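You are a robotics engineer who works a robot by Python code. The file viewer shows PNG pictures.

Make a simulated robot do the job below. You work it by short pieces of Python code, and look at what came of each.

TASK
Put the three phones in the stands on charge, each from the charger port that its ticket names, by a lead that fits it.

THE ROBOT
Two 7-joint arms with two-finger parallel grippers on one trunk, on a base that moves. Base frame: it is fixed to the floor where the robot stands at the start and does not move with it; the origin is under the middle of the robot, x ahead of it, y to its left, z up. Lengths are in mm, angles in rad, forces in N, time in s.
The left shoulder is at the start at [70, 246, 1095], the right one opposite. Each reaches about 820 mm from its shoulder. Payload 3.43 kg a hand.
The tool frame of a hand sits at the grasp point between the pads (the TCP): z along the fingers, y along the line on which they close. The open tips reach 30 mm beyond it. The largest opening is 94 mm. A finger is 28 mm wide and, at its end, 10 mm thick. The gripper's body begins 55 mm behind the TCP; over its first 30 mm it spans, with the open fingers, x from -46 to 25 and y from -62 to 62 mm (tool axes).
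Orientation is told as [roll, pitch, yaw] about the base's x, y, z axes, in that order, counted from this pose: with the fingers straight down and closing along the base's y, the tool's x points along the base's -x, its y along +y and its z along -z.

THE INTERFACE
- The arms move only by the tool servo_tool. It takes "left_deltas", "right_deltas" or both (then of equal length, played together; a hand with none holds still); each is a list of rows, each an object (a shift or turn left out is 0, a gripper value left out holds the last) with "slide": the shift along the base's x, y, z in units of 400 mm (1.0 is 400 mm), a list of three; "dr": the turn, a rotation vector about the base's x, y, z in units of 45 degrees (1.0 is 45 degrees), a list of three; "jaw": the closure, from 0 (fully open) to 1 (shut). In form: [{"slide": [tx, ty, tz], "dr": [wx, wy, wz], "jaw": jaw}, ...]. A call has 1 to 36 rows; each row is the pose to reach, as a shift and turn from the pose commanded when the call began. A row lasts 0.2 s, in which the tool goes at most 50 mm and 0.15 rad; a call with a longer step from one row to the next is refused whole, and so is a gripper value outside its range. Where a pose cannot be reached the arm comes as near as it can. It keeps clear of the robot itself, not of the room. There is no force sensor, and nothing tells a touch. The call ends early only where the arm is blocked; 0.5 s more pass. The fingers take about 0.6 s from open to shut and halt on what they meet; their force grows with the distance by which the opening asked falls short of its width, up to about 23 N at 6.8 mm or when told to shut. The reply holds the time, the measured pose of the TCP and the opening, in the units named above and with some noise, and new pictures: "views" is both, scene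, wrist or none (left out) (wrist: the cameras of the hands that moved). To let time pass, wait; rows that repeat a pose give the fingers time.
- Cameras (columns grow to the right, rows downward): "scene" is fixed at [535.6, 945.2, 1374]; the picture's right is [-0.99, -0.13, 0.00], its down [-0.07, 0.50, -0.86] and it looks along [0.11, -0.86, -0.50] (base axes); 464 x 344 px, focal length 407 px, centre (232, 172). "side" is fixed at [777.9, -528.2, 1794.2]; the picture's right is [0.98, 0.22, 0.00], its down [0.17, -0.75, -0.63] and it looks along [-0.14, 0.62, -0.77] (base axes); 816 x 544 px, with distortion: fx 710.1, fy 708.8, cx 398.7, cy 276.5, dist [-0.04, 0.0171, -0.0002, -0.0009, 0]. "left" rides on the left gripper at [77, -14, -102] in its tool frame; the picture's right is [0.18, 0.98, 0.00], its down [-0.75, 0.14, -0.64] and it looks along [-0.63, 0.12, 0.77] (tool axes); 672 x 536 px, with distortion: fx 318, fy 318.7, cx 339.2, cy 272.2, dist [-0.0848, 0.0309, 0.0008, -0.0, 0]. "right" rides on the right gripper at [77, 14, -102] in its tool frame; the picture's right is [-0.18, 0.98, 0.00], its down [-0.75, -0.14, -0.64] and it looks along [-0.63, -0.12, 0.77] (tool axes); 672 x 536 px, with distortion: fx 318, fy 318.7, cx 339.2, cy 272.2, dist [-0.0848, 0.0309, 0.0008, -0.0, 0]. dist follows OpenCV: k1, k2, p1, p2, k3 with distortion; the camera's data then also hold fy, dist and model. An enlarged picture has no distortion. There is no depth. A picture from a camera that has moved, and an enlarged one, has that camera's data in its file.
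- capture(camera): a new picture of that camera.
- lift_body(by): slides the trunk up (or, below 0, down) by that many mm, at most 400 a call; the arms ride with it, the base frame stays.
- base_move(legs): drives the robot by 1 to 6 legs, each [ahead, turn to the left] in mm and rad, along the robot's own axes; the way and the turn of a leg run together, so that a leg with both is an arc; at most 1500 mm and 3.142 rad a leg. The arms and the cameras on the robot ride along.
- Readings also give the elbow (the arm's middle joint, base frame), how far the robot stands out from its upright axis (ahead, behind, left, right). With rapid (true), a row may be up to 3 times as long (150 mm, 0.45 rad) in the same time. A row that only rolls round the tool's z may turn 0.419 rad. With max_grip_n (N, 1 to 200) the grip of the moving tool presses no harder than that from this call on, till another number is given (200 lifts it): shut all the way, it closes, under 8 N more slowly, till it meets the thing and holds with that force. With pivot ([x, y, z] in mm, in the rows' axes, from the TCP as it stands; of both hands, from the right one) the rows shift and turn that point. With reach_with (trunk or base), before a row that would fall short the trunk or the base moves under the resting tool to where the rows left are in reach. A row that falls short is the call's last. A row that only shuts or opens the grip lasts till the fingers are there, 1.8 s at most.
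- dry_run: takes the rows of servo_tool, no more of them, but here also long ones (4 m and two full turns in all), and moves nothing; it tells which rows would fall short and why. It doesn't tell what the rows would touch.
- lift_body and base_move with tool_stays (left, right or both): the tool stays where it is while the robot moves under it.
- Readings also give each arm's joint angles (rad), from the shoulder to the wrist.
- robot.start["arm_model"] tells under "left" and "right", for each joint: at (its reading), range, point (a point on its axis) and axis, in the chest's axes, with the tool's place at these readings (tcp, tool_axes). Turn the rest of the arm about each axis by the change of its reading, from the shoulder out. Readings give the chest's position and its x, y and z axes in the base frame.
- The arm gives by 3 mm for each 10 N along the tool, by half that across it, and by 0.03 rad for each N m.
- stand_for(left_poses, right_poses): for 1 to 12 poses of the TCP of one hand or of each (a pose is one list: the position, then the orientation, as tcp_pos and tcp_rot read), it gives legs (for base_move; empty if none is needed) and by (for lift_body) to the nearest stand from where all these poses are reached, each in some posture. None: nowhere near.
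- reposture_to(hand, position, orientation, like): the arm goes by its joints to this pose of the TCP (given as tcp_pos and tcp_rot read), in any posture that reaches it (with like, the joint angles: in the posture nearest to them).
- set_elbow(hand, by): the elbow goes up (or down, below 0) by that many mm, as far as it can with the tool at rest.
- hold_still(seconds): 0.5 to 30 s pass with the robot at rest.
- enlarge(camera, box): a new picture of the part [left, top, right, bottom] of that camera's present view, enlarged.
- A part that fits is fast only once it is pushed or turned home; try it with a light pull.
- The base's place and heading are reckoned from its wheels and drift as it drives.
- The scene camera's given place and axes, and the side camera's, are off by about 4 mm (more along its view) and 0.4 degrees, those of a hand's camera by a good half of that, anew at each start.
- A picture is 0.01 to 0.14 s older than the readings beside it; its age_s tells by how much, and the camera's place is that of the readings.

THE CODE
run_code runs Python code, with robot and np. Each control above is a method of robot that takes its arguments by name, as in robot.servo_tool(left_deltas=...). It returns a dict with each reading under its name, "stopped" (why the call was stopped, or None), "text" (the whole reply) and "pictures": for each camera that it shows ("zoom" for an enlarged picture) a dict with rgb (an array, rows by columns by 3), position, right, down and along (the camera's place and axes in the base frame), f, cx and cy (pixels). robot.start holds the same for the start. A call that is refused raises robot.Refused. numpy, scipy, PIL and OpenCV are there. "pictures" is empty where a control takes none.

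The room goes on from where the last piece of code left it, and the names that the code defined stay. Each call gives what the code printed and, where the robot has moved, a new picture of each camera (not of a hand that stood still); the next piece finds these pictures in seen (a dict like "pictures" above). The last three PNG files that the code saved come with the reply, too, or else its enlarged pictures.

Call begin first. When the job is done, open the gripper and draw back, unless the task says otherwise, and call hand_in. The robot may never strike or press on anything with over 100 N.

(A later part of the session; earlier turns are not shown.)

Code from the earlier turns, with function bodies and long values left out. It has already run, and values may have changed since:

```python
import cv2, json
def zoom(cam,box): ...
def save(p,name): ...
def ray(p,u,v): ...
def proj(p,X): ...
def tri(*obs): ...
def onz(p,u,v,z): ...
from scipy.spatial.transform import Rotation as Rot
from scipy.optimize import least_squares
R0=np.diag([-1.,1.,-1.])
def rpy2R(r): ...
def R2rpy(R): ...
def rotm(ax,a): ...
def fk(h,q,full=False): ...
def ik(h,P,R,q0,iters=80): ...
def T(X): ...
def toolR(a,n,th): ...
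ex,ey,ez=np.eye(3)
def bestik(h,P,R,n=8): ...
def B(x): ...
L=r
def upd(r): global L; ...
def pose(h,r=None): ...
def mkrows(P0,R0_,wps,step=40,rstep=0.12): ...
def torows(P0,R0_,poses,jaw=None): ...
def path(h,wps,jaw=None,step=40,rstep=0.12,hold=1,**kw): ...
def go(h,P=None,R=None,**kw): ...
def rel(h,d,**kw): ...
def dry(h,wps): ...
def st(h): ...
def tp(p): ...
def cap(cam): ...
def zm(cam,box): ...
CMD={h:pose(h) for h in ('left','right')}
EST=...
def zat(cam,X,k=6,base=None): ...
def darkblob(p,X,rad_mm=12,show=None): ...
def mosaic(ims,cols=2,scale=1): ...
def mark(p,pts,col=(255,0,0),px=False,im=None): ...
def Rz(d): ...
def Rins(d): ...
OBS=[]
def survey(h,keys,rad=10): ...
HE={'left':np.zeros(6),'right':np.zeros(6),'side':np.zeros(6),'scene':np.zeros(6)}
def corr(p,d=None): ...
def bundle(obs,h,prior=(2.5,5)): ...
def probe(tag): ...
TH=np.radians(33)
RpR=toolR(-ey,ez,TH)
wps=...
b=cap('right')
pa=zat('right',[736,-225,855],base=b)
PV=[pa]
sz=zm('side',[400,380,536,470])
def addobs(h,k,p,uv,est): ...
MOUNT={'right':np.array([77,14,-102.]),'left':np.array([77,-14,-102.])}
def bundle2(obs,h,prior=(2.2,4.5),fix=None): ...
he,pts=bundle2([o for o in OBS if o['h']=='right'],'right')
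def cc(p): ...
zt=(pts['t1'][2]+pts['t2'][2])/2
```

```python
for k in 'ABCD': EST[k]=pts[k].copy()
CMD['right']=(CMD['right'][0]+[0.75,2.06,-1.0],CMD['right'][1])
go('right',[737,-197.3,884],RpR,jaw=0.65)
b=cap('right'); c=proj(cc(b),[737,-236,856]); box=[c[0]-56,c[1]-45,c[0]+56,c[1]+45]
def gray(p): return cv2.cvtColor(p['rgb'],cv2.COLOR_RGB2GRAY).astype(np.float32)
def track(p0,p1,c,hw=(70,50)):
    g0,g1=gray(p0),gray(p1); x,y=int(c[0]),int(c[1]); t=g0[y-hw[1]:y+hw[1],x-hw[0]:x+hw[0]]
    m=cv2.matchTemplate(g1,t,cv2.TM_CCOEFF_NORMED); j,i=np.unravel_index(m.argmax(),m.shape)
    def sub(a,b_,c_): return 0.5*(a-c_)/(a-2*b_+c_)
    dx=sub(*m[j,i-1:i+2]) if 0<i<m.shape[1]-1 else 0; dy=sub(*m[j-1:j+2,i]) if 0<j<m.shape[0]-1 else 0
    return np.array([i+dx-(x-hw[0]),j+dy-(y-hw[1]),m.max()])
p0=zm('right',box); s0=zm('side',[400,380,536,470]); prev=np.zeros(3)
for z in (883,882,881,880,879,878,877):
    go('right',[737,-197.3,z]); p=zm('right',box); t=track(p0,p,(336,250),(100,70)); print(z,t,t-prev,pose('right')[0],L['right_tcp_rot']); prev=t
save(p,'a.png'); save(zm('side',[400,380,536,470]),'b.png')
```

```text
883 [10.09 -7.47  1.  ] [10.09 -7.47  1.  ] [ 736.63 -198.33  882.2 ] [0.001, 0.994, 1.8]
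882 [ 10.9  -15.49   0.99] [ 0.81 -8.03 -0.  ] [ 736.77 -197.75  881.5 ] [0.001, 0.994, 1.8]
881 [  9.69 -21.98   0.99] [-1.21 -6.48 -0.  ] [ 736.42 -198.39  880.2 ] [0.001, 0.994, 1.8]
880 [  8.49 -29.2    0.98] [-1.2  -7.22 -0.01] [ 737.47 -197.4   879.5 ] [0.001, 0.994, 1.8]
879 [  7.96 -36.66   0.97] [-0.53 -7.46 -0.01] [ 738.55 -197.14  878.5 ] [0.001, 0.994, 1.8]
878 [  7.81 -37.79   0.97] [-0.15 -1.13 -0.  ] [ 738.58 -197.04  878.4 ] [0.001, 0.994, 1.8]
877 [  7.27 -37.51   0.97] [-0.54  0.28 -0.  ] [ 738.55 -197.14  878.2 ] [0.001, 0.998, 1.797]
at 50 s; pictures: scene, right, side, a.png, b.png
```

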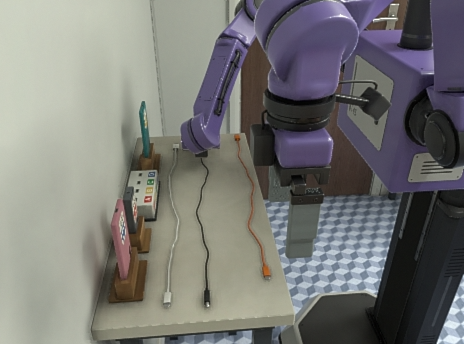

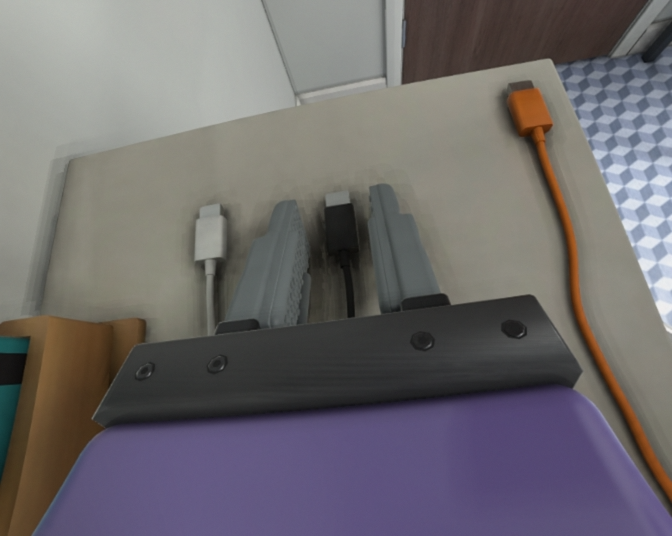

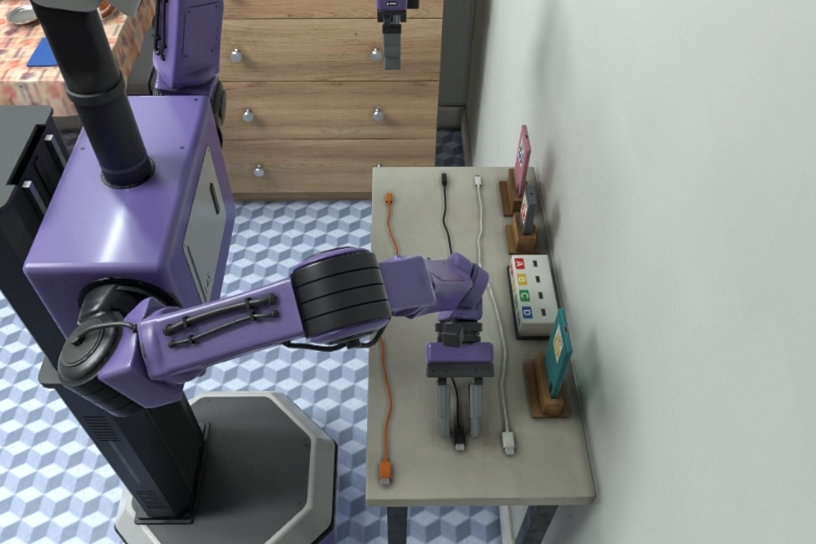

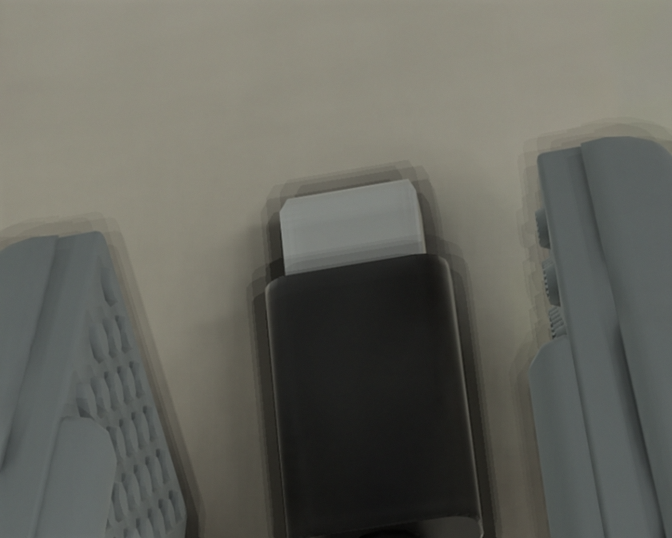

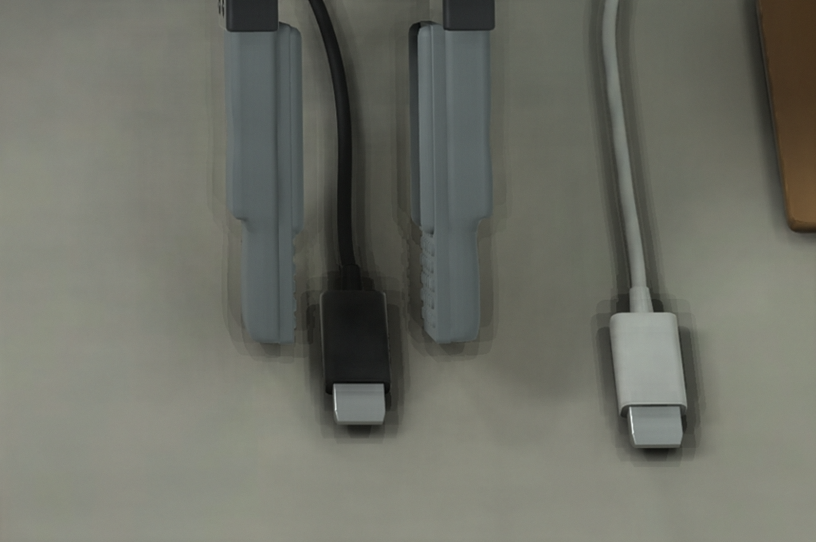

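```python
go('right',[737,-197.3,881]); go('right',[737,-197.3,879.5])
pb=zm('right',box)
def jaw(h,j,n=2,**kw):
    return upd(robot.servo_tool(**{h+'_deltas':[{'jaw':float(j)}]*n},**kw))
jaw('right',0.78); print(L['right_finger_gap'])
jaw('right',1.0,4); st('right')
pg=zm('right',box); pg['L']=L; print(track(pb,pg,(336,250),(90,70)))
save(mosaic([pb,pg]),'a.png'); save(zm('side',[400,380,536,470]),'b.png')
```

```text
20.5
right P [ 738.53 -197.23  878.9 ] err [ 1.53  0.07 -0.6 ] rerr(deg) [-0.07  0.06 -0.08] gap 15.0 q [ 2.05  0.02  0.63  1.59 -0.63 -2.06  0.31] chest [ 249.33   -0.98 1095.6 ]
[-15.4   -3.42   0.98]
at 54 s; pictures: scene, right, side, a.png, b.png
```

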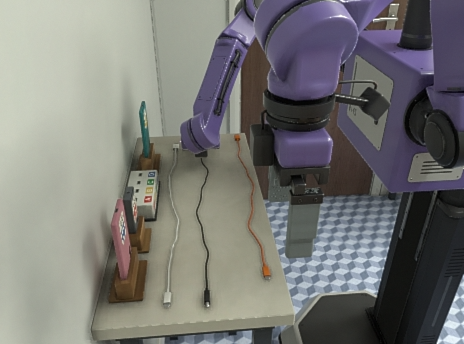

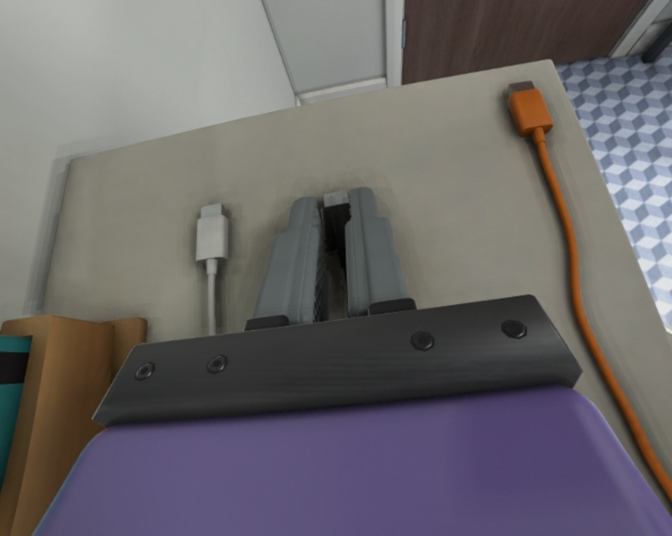

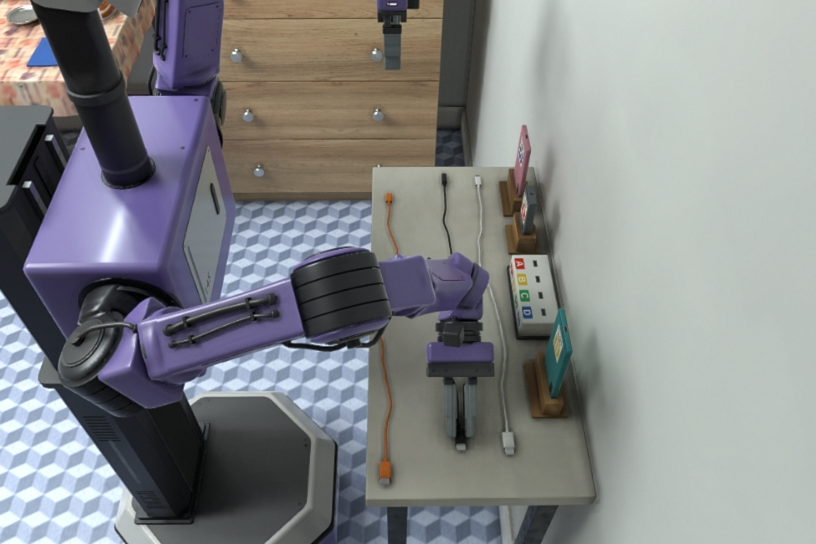

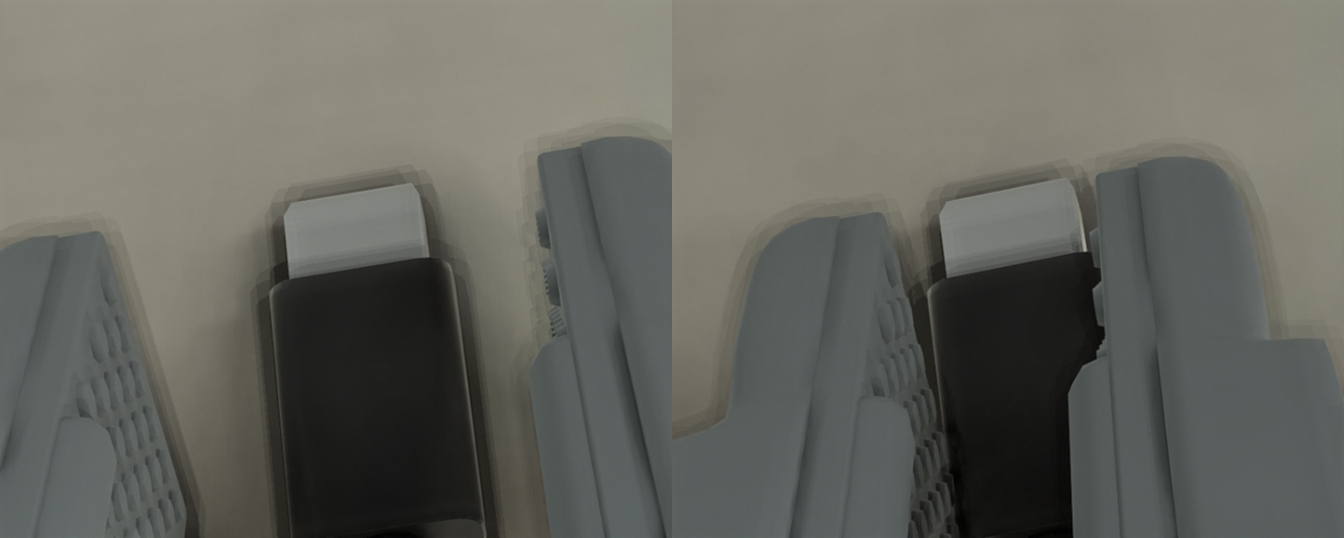

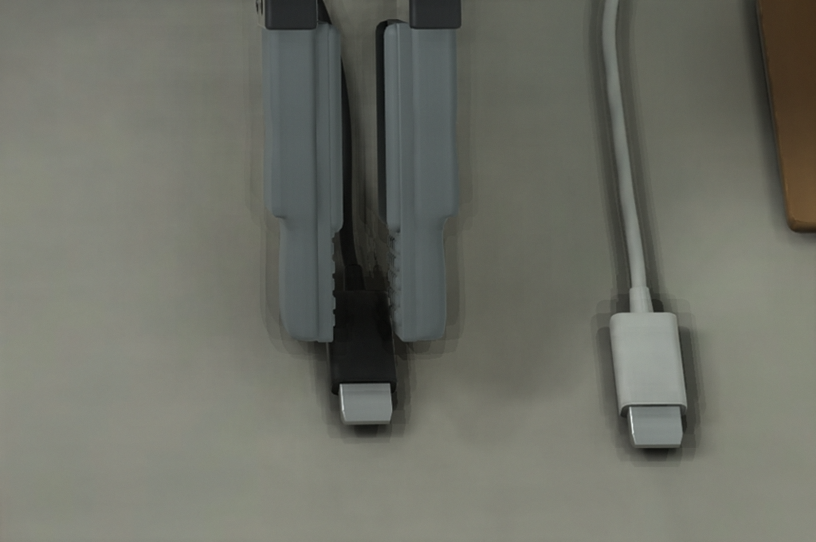

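```python
def toolcam(p):
    # camera of an (enlarged) hand picture in the tool frame, with mounting correction
    h=p['cam']; q=dict(p); q['position']=MOUNT[h].copy(); q['right'],q['down'],q['along']=CAMAX[h].T; return corr(q)
Ms=[o['pose'][1].T@np.stack([o['p']['right'],o['p']['down'],o['p']['along']],1) for o in OBS if o['h']=='right']
CAMAX={'right':Rot.from_matrix(np.array(Ms)).mean().as_matrix()}
m=CAMAX['right']; CAMAX['left']=np.diag([1,-1,1.])@m@np.diag([-1,1,1.]); print(CAMAX)
def worldcam(p,P,R):
    q=toolcam(p); q['position']=P+R@q['position']
    for k in('right','down','along'): q[k]=R@q[k]
    return q
Pg=np.array([738.0,-197.3,879.1]); w=worldcam(pg,Pg,RpR)
c1,c2=onz(w,274,201,855.3),onz(w,396,178,855.3); print(c1,c2,np.linalg.norm(c1-c2))
print('tool',RpR.T@(c1-Pg),RpR.T@(c2-Pg))
gbox=list(box); gref=pg
RI=Rins(33)
def slerp(Ra,Rb,t): return Rot.from_rotvec(t*Rot.from_matrix(Rb@Ra.T).as_rotvec()).as_matrix()@Ra
wps=[([738,-190,920],RpR),([740,-150,960],RpR),([760,-50,985],slerp(RpR,RI,.5)),([810,60,975],RI)]
print(dry('right',wps))
path('right',wps[:2],step=20); p=zm('right',gbox); print(track(gref,p,(336,230),(60,50)))
path('right',wps[2:],step=20,rstep=0.09); st('right'); p=zm('right',gbox); print(track(gref,p,(336,230),(60,50))); save(p,'a.png')
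```

```text
{'right': array([[-0.18, -0.75, -0.63],
       [ 0.98, -0.14, -0.12],
       [ 0.  , -0.64,  0.77]]), 'left': array([[ 0.18, -0.75, -0.63],
       [ 0.98,  0.14,  0.12],
       [-0.  , -0.64,  0.77]])}
[ 744.42 -241.65  855.3 ] [ 733.43 -241.85  855.3 ] 10.988746194861923
tool [ 4.2  -6.42 50.16] [ 4.3   4.57 50.33]
every row is in reach
[-1.11  0.02  0.94]
right P [810.67  60.12 975.2 ] err [0.67 0.12 0.2 ] rerr(deg) [0.19 0.06 0.35] gap 15.0 q [ 2.47 -0.24  0.69  1.52 -0.79 -0.81  1.54] chest [ 249.26   -0.86 1095.1 ]
[ -97.78 -154.89    0.93]
at 61 s; pictures: scene, right, side, a.png
```

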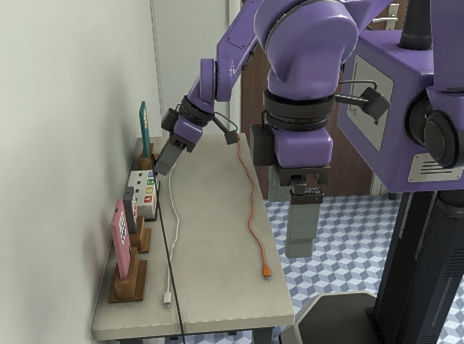

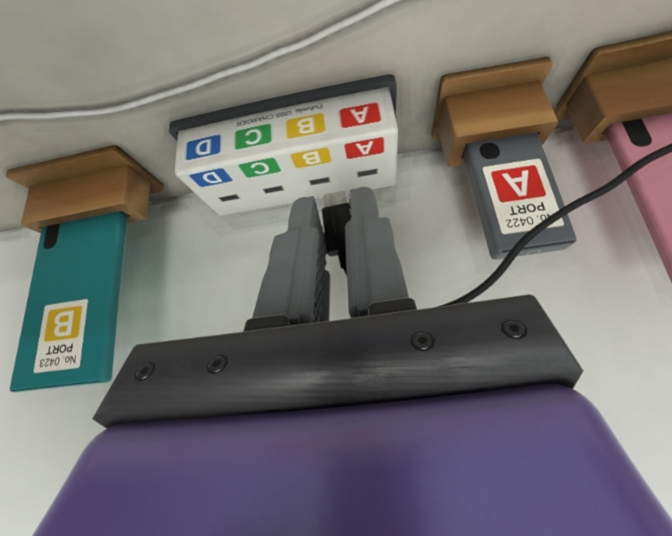

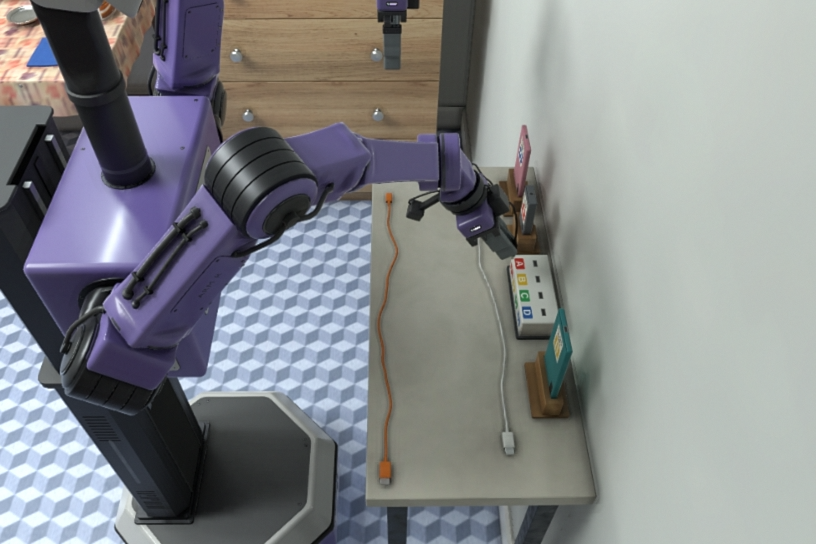

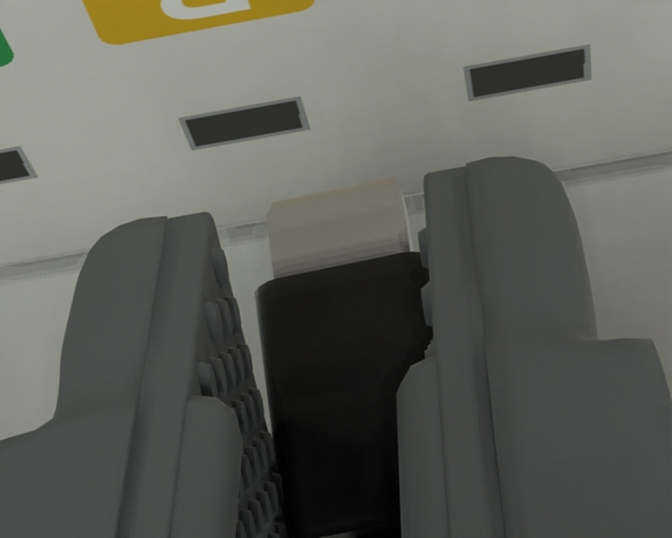

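```python
save(cap('left'),'a.png'); save(zm('scene',[120,230,280,344]),'b.png'); save(zm('side',[400,140,604,276]),'c.png')
```

```text
at 61 s; pictures: a.png, b.png, c.png
```

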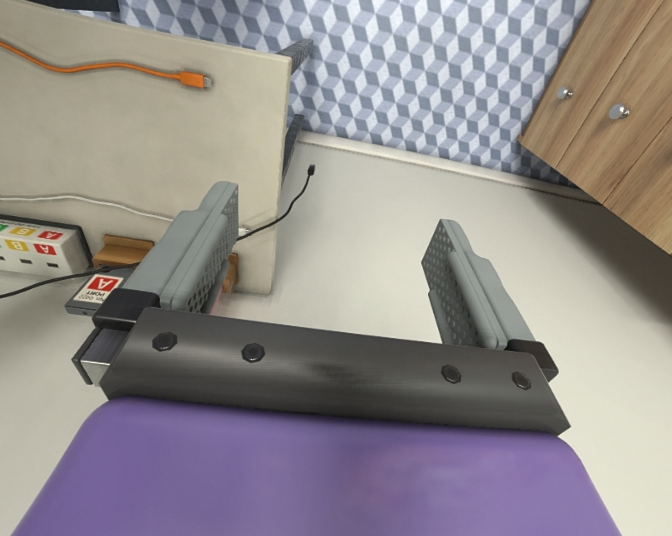

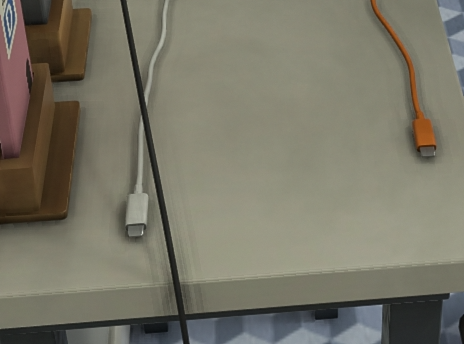

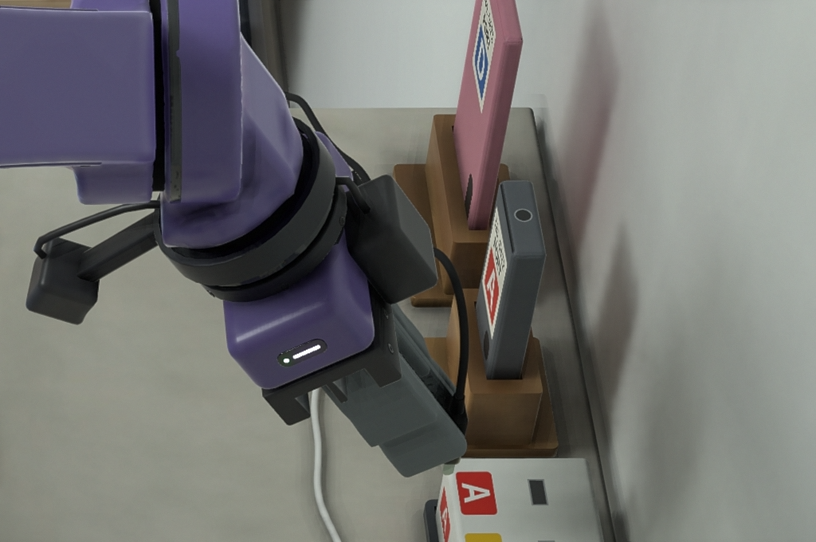

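```python
gref=zm('right',gbox)
wps=[([760,20,975],RI),([720,-40,975],RI),([700,-90,975],RI)]
print(dry('right',wps+[([690,-170,960],RI)]))
path('right',wps,step=10); st('right')
p=zm('right',gbox); print(track(gref,p,(340,290),(60,35)))
save(cap('left'),'a.png')
```

```text
every row is in reach
right P [699.72 -90.19 974.8 ] err [-0.28 -0.19 -0.2 ] rerr(deg) [0.19 0.23 0.07] gap 15.0 q [ 2.88  0.07  0.56  2.27 -1.15 -0.54  1.75] chest [ 249.31   -1.08 1095.9 ]
[-0.11 -0.03  1.  ]
at 66 s; pictures: scene, right, side, a.png
```

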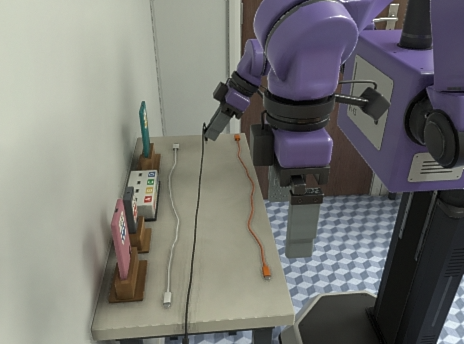

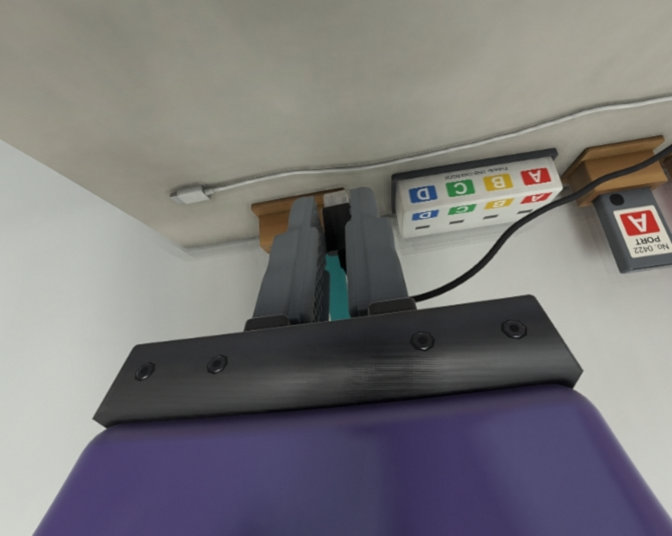

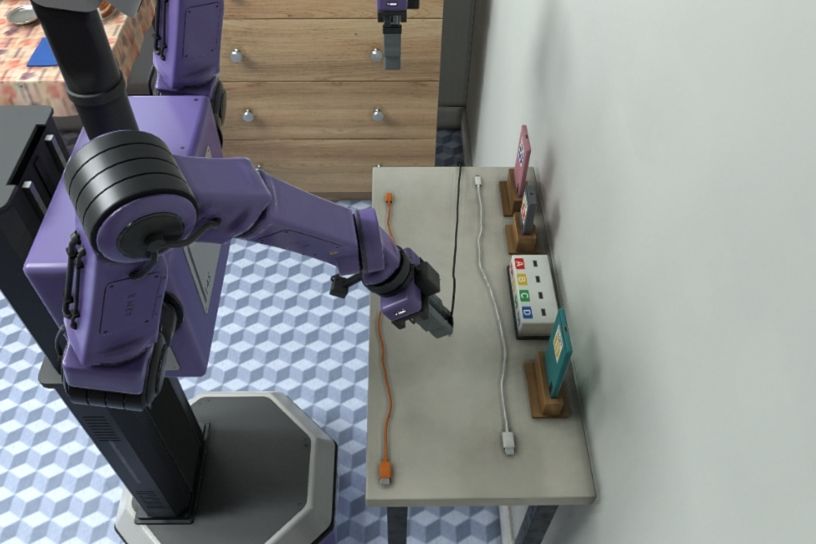

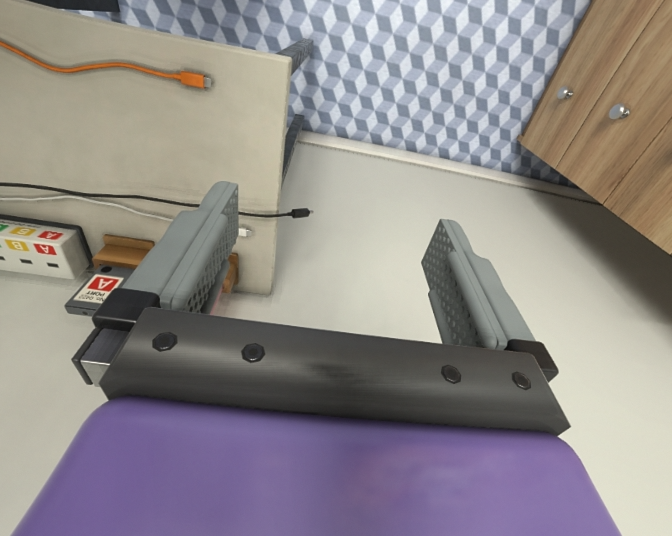

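```python
wps=[([700,-150,965],RI),([700,-215,955],RI)]
print(dry('right',wps))
path('right',wps,step=8); st('right')
p=zm('right',gbox); print(track(gref,p,(340,290),(60,35)))
save(zm('side',[370,150,506,240]),'a.png'); save(zm('scene',[150,250,280,330]),'b.png')
```

```text
every row is in reach
right P [ 699.63 -214.9   954.6 ] err [-0.37  0.1  -0.4 ] rerr(deg) [0.19 0.23 0.07] gap 15.0 q [ 2.88  0.58  0.27  2.42 -1.55 -0.69  1.69] chest [ 249.3     0.67 1096.3 ]
[-0.28 -0.06  1.  ]
at 71 s; pictures: scene, right, side, a.png, b.png
```

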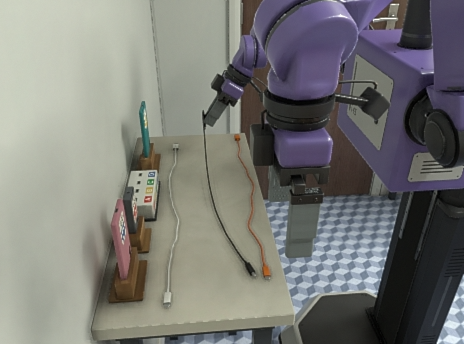

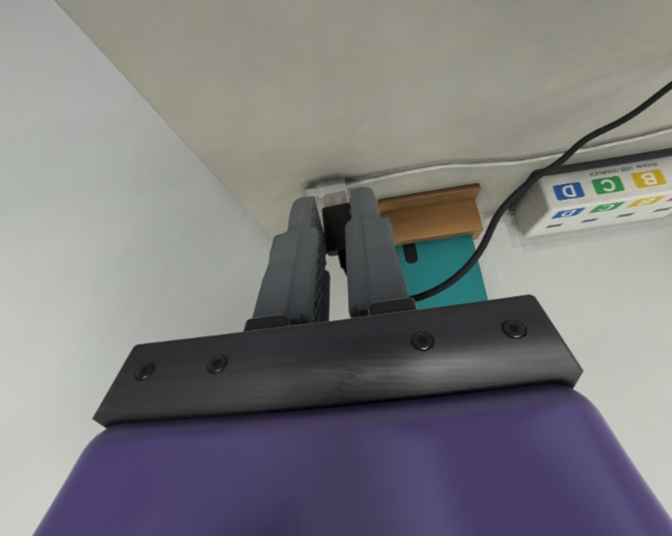

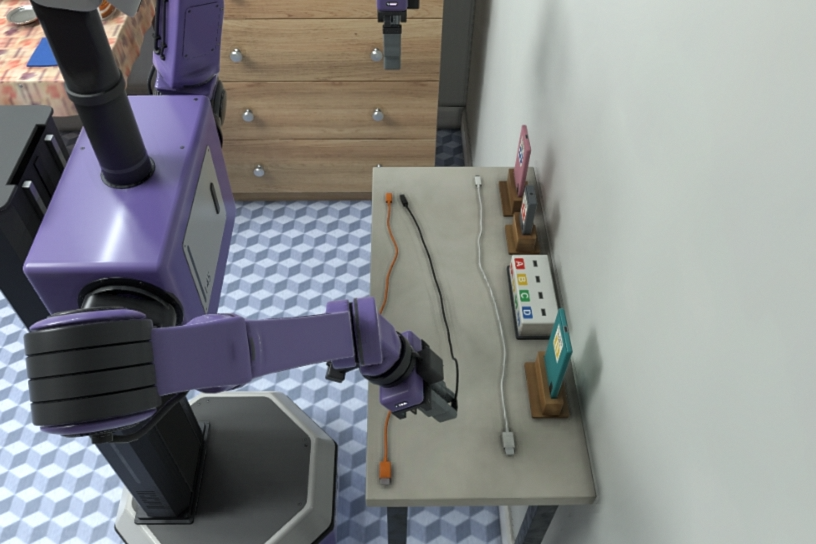

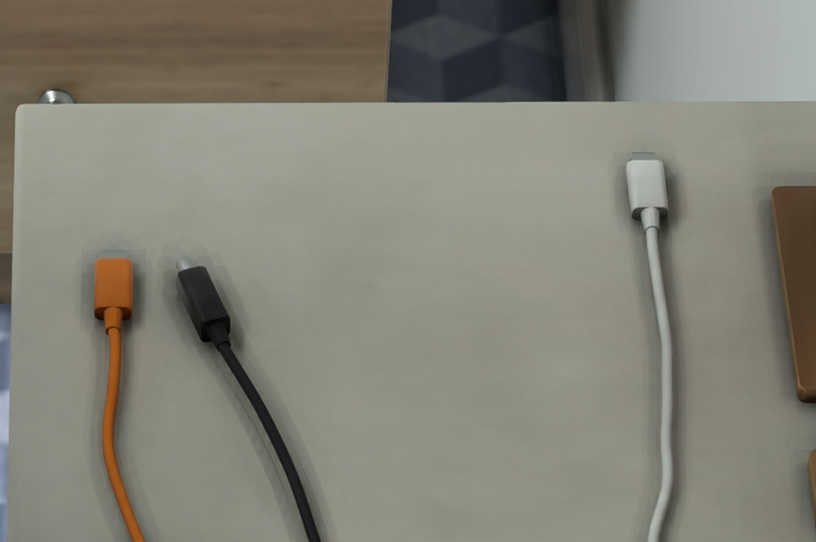

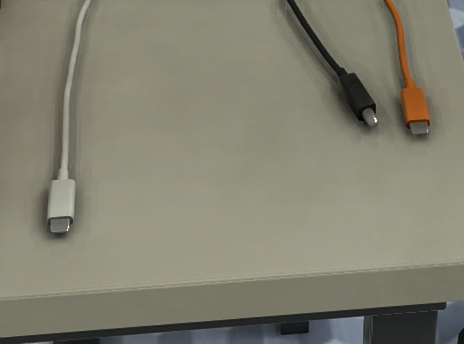

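```python
wps=[([770,-265,955],RI)]
print(dry('right',wps))
path('right',wps,step=8); st('right')
s1=zm('side',[370,170,506,260]); c1=zm('scene',[170,220,290,310])
save(s1,'a.png'); save(c1,'b.png')
print(pose('left'),CMD['left'])
```

```text
every row is in reach
right P [ 769.71 -265.04  954.3 ] err [-0.29 -0.04 -0.7 ] rerr(deg) [0.19 0.23 0.07] gap 15.0 q [ 2.76  0.66  0.23  2.16 -1.44 -0.64  1.35] chest [ 249.86    0.85 1093.7 ]
(array([ 642.41,  423.76, 1105.1 ]), array([[-1., -0.,  0.],
       [-0.,  1.,  0.],
       [-0., -0., -1.]])) (array([ 642.62,  424.23, 1103.  ]), array([[-1., -0.,  0.],
       [-0.,  1.,  0.],
       [-0., -0., -1.]]))
at 73 s; pictures: scene, right, side, a.png, b.png
```

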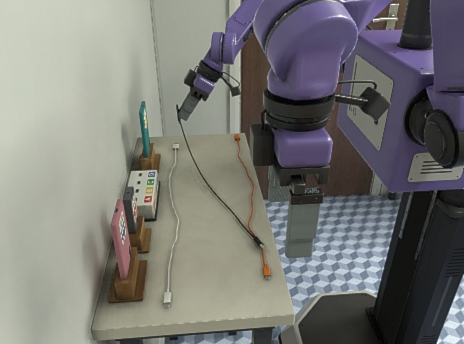

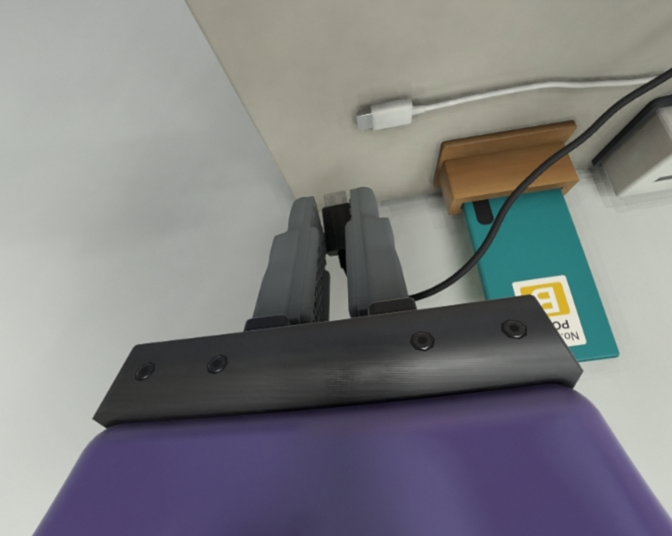

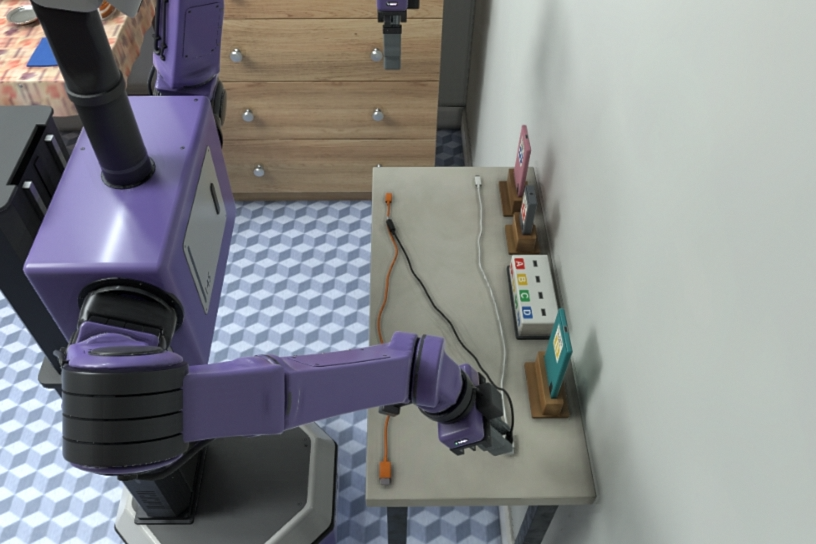

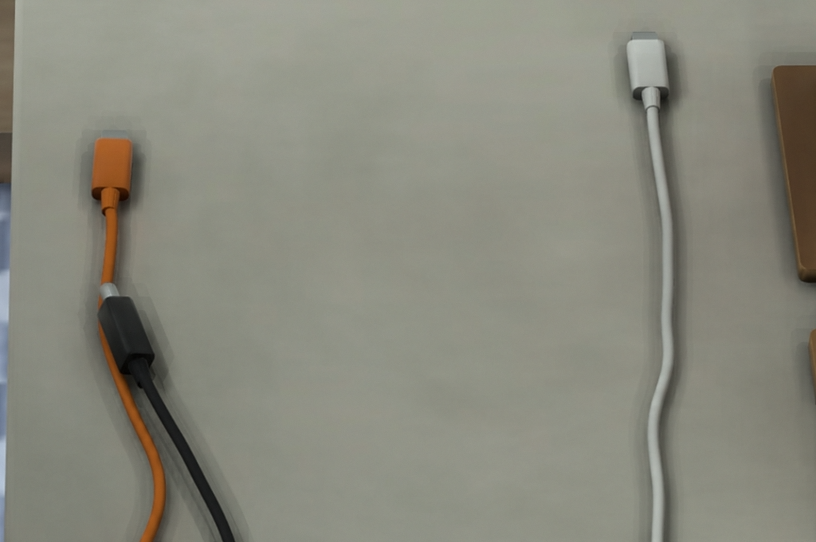

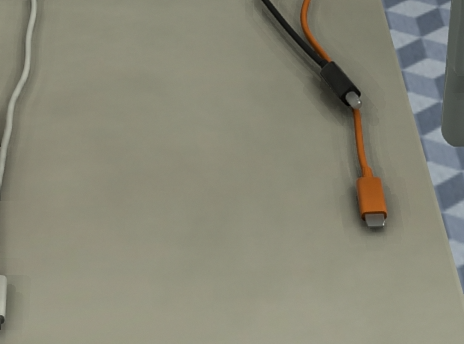

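```python
wps=[([765,-275,950],slerp(RpR,RI,.5)),([750,-285,925],RpR)]
print(dry('right',wps))
path('right',wps,step=8,rstep=0.07); st('right')
s1=zm('side',[370,170,506,260]); c1=zm('scene',[170,220,290,310])
save(s1,'a.png'); save(c1,'b.png')
```

```text
every row is in reach
right P [ 750.79 -286.41  923.8 ] err [ 0.79 -1.41 -1.2 ] rerr(deg) [-0.12  0.09  0.1 ] gap 15.0 q [ 2.28  0.13  0.44  1.73 -0.74 -1.86  0.06] chest [ 249.72    0.26 1093.9 ]
at 83 s; pictures: scene, right, side, a.png, b.png
```

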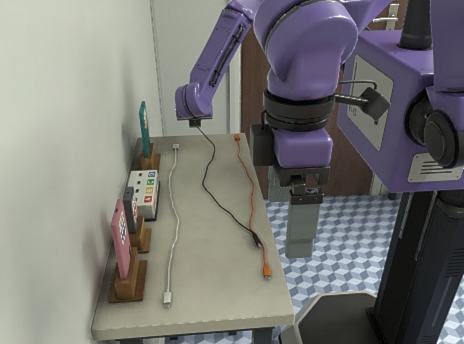

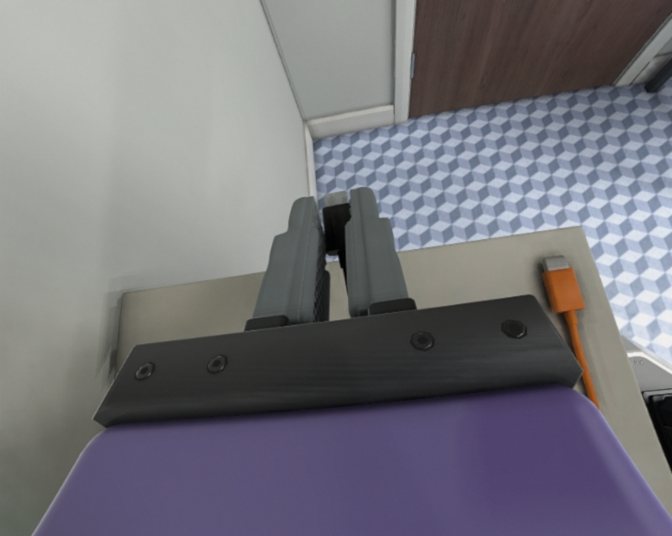

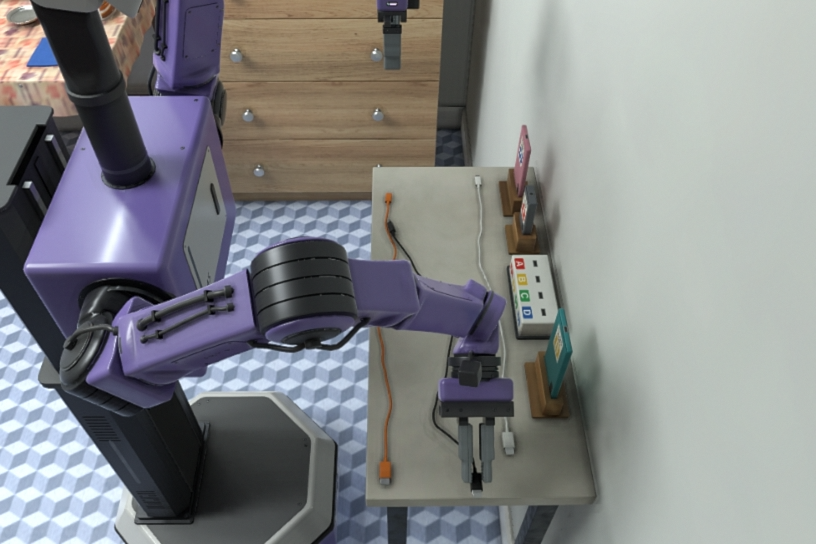

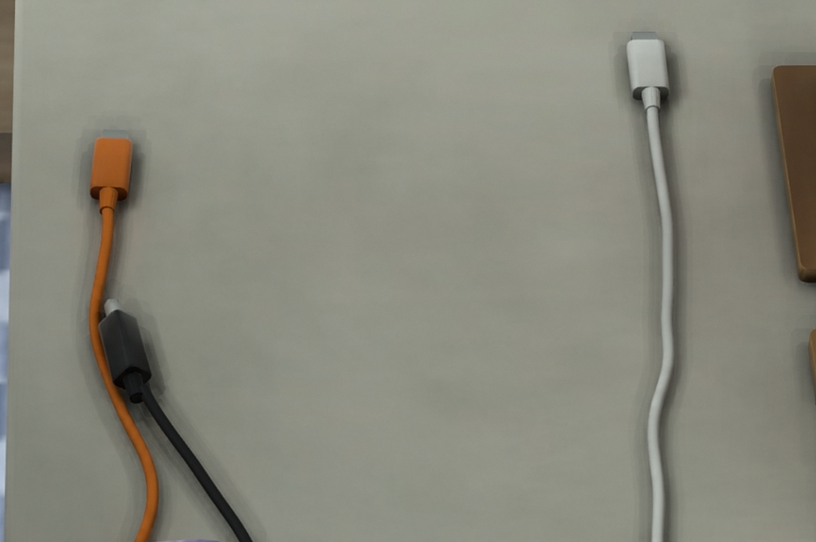

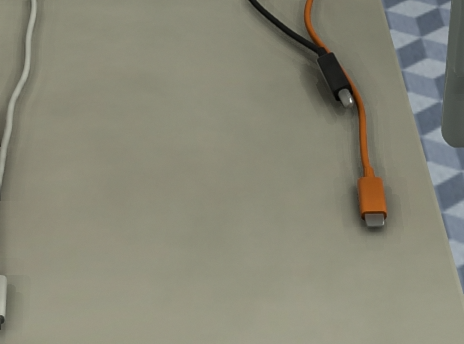

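```python
EST.update(pink=np.array([875.5,272.7,1000.5]),grey=np.array([875,167.6,965.5]),teal=np.array([874.6,-142.3,1013.5]))
CMD['left']=(np.array([642.5,424,1103.5]),pose('left')[1])
LV=[]
views=[([800,235,1100],R0),([815,200,1075],Rins(25)),([800,230,1080],Rz(-35)@Rins(20)),([800,200,1080],Rz(30)@Rins(20))]
print(dry('left',views))
ims=[]
for P,R in views:
    if not go('left',P,R): break
    st('left'); upd(robot.hold_still(seconds=0.6)); b=cap('left')
    for k in ('pink','grey','A'):
        p=zat('left',EST[k],base=b); LV.append((k,p)); ims.append(mark(p,[EST[k]]))
save(mosaic(ims,cols=3,scale=0.6),'a.png')
```

```text
every row is in reach
left P [ 801.53  233.99 1098.2 ] err [ 1.53 -1.01 -1.8 ] rerr(deg) [ 0.   -0.06  0.06] gap 94.0 q [ 2.68 -0.21 -0.2   1.38  0.77 -1.61  0.33] chest [ 248.67    1.94 1095.1 ]
left P [ 816.49  200.23 1073.5 ] err [ 1.49  0.23 -1.5 ] rerr(deg) [-0.21  0.36  0.08] gap 94.0 q [ 2.88 -0.2  -0.02  1.75  0.48 -0.82  0.13] chest [ 249.92    0.22 1094.1 ]
left P [ 800.64  231.01 1080.  ] err [0.64 1.01 0.  ] rerr(deg) [-0.03  0.24  0.11] gap 94.0 q [ 2.85  0.15  0.06  1.69  0.33 -1.03 -0.37] chest [ 249.75   -0.05 1094.1 ]
left P [ 801.69  201.92 1080.7 ] err [1.69 1.92 0.7 ] rerr(deg) [-0.03  0.05  0.08] gap 94.0 q [ 2.87 -0.27  0.01  1.68  0.34 -1.05  0.9 ] chest [ 248.99    0.23 1095.1 ]
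at 96 s; pictures: scene, left, side, a.png
```

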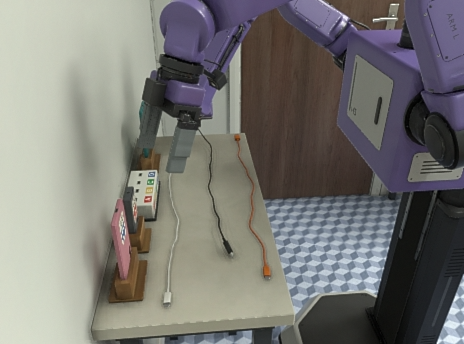

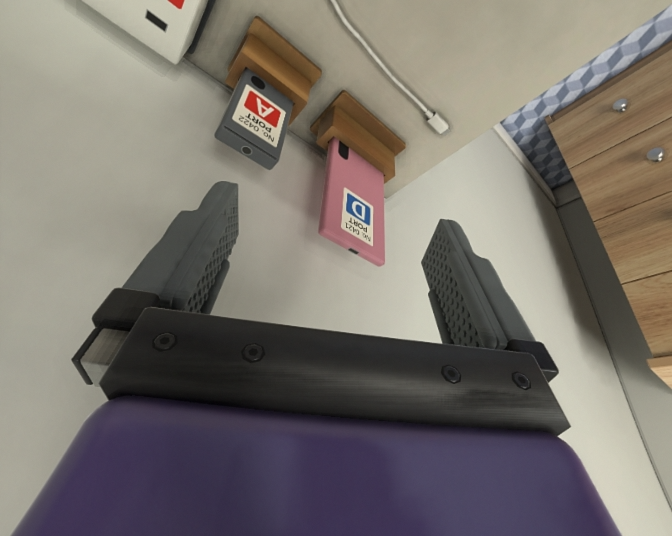

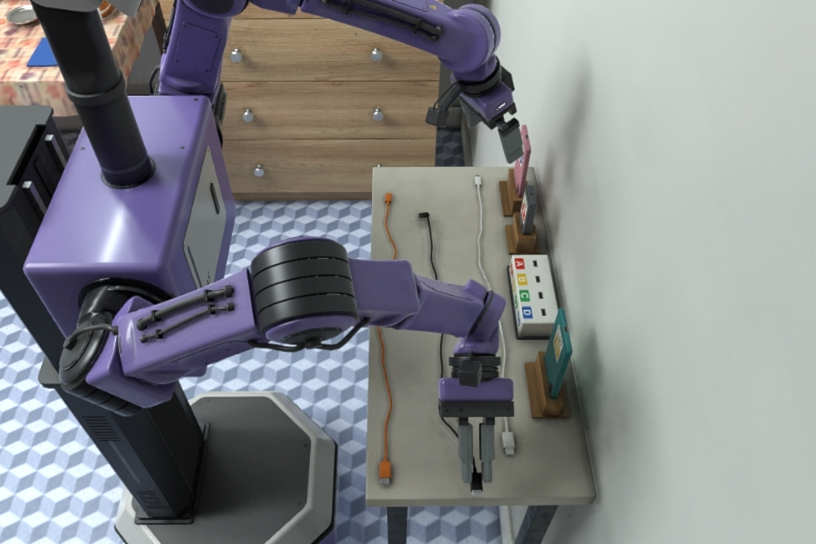

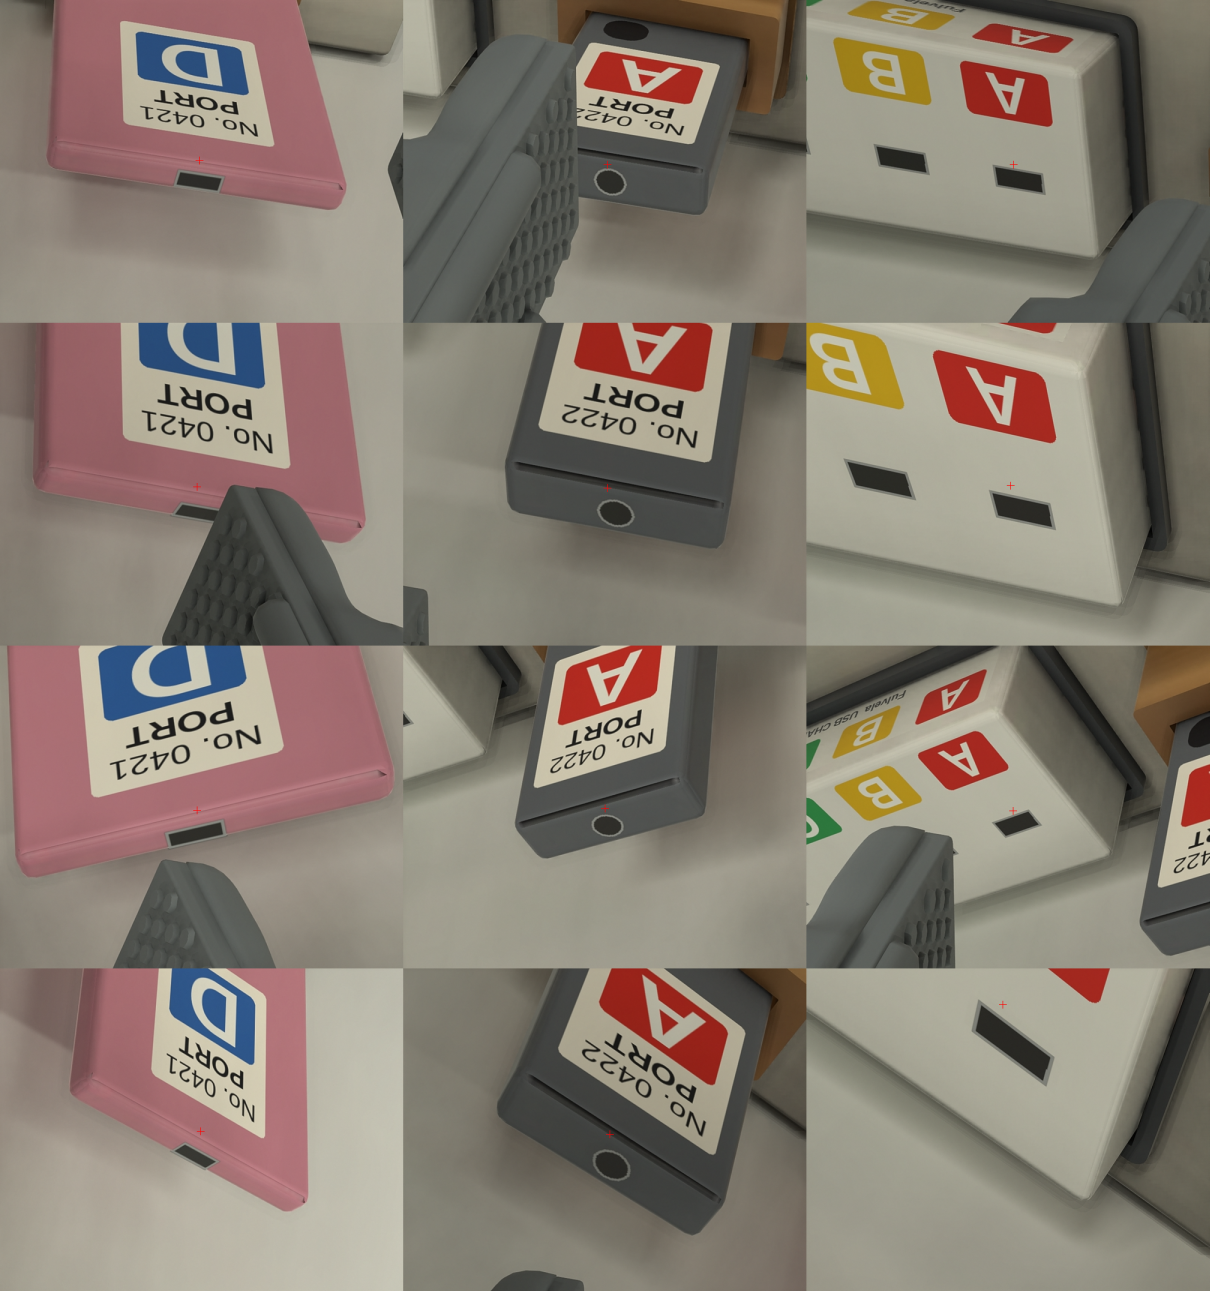

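```python
ims=[]
for i in range(4):
    ims.append(zm('side',[370,180,506,270])); 
    if i==0: c0=zm('scene',[170,210,290,300])
    upd(robot.hold_still(seconds=0.7))
save(mosaic(ims,cols=2,scale=0.7),'a.png'); save(mosaic([c0,zm('scene',[170,210,290,300])]),'b.png')
```

```text
at 103 s; pictures: scene, side, a.png, b.png
```

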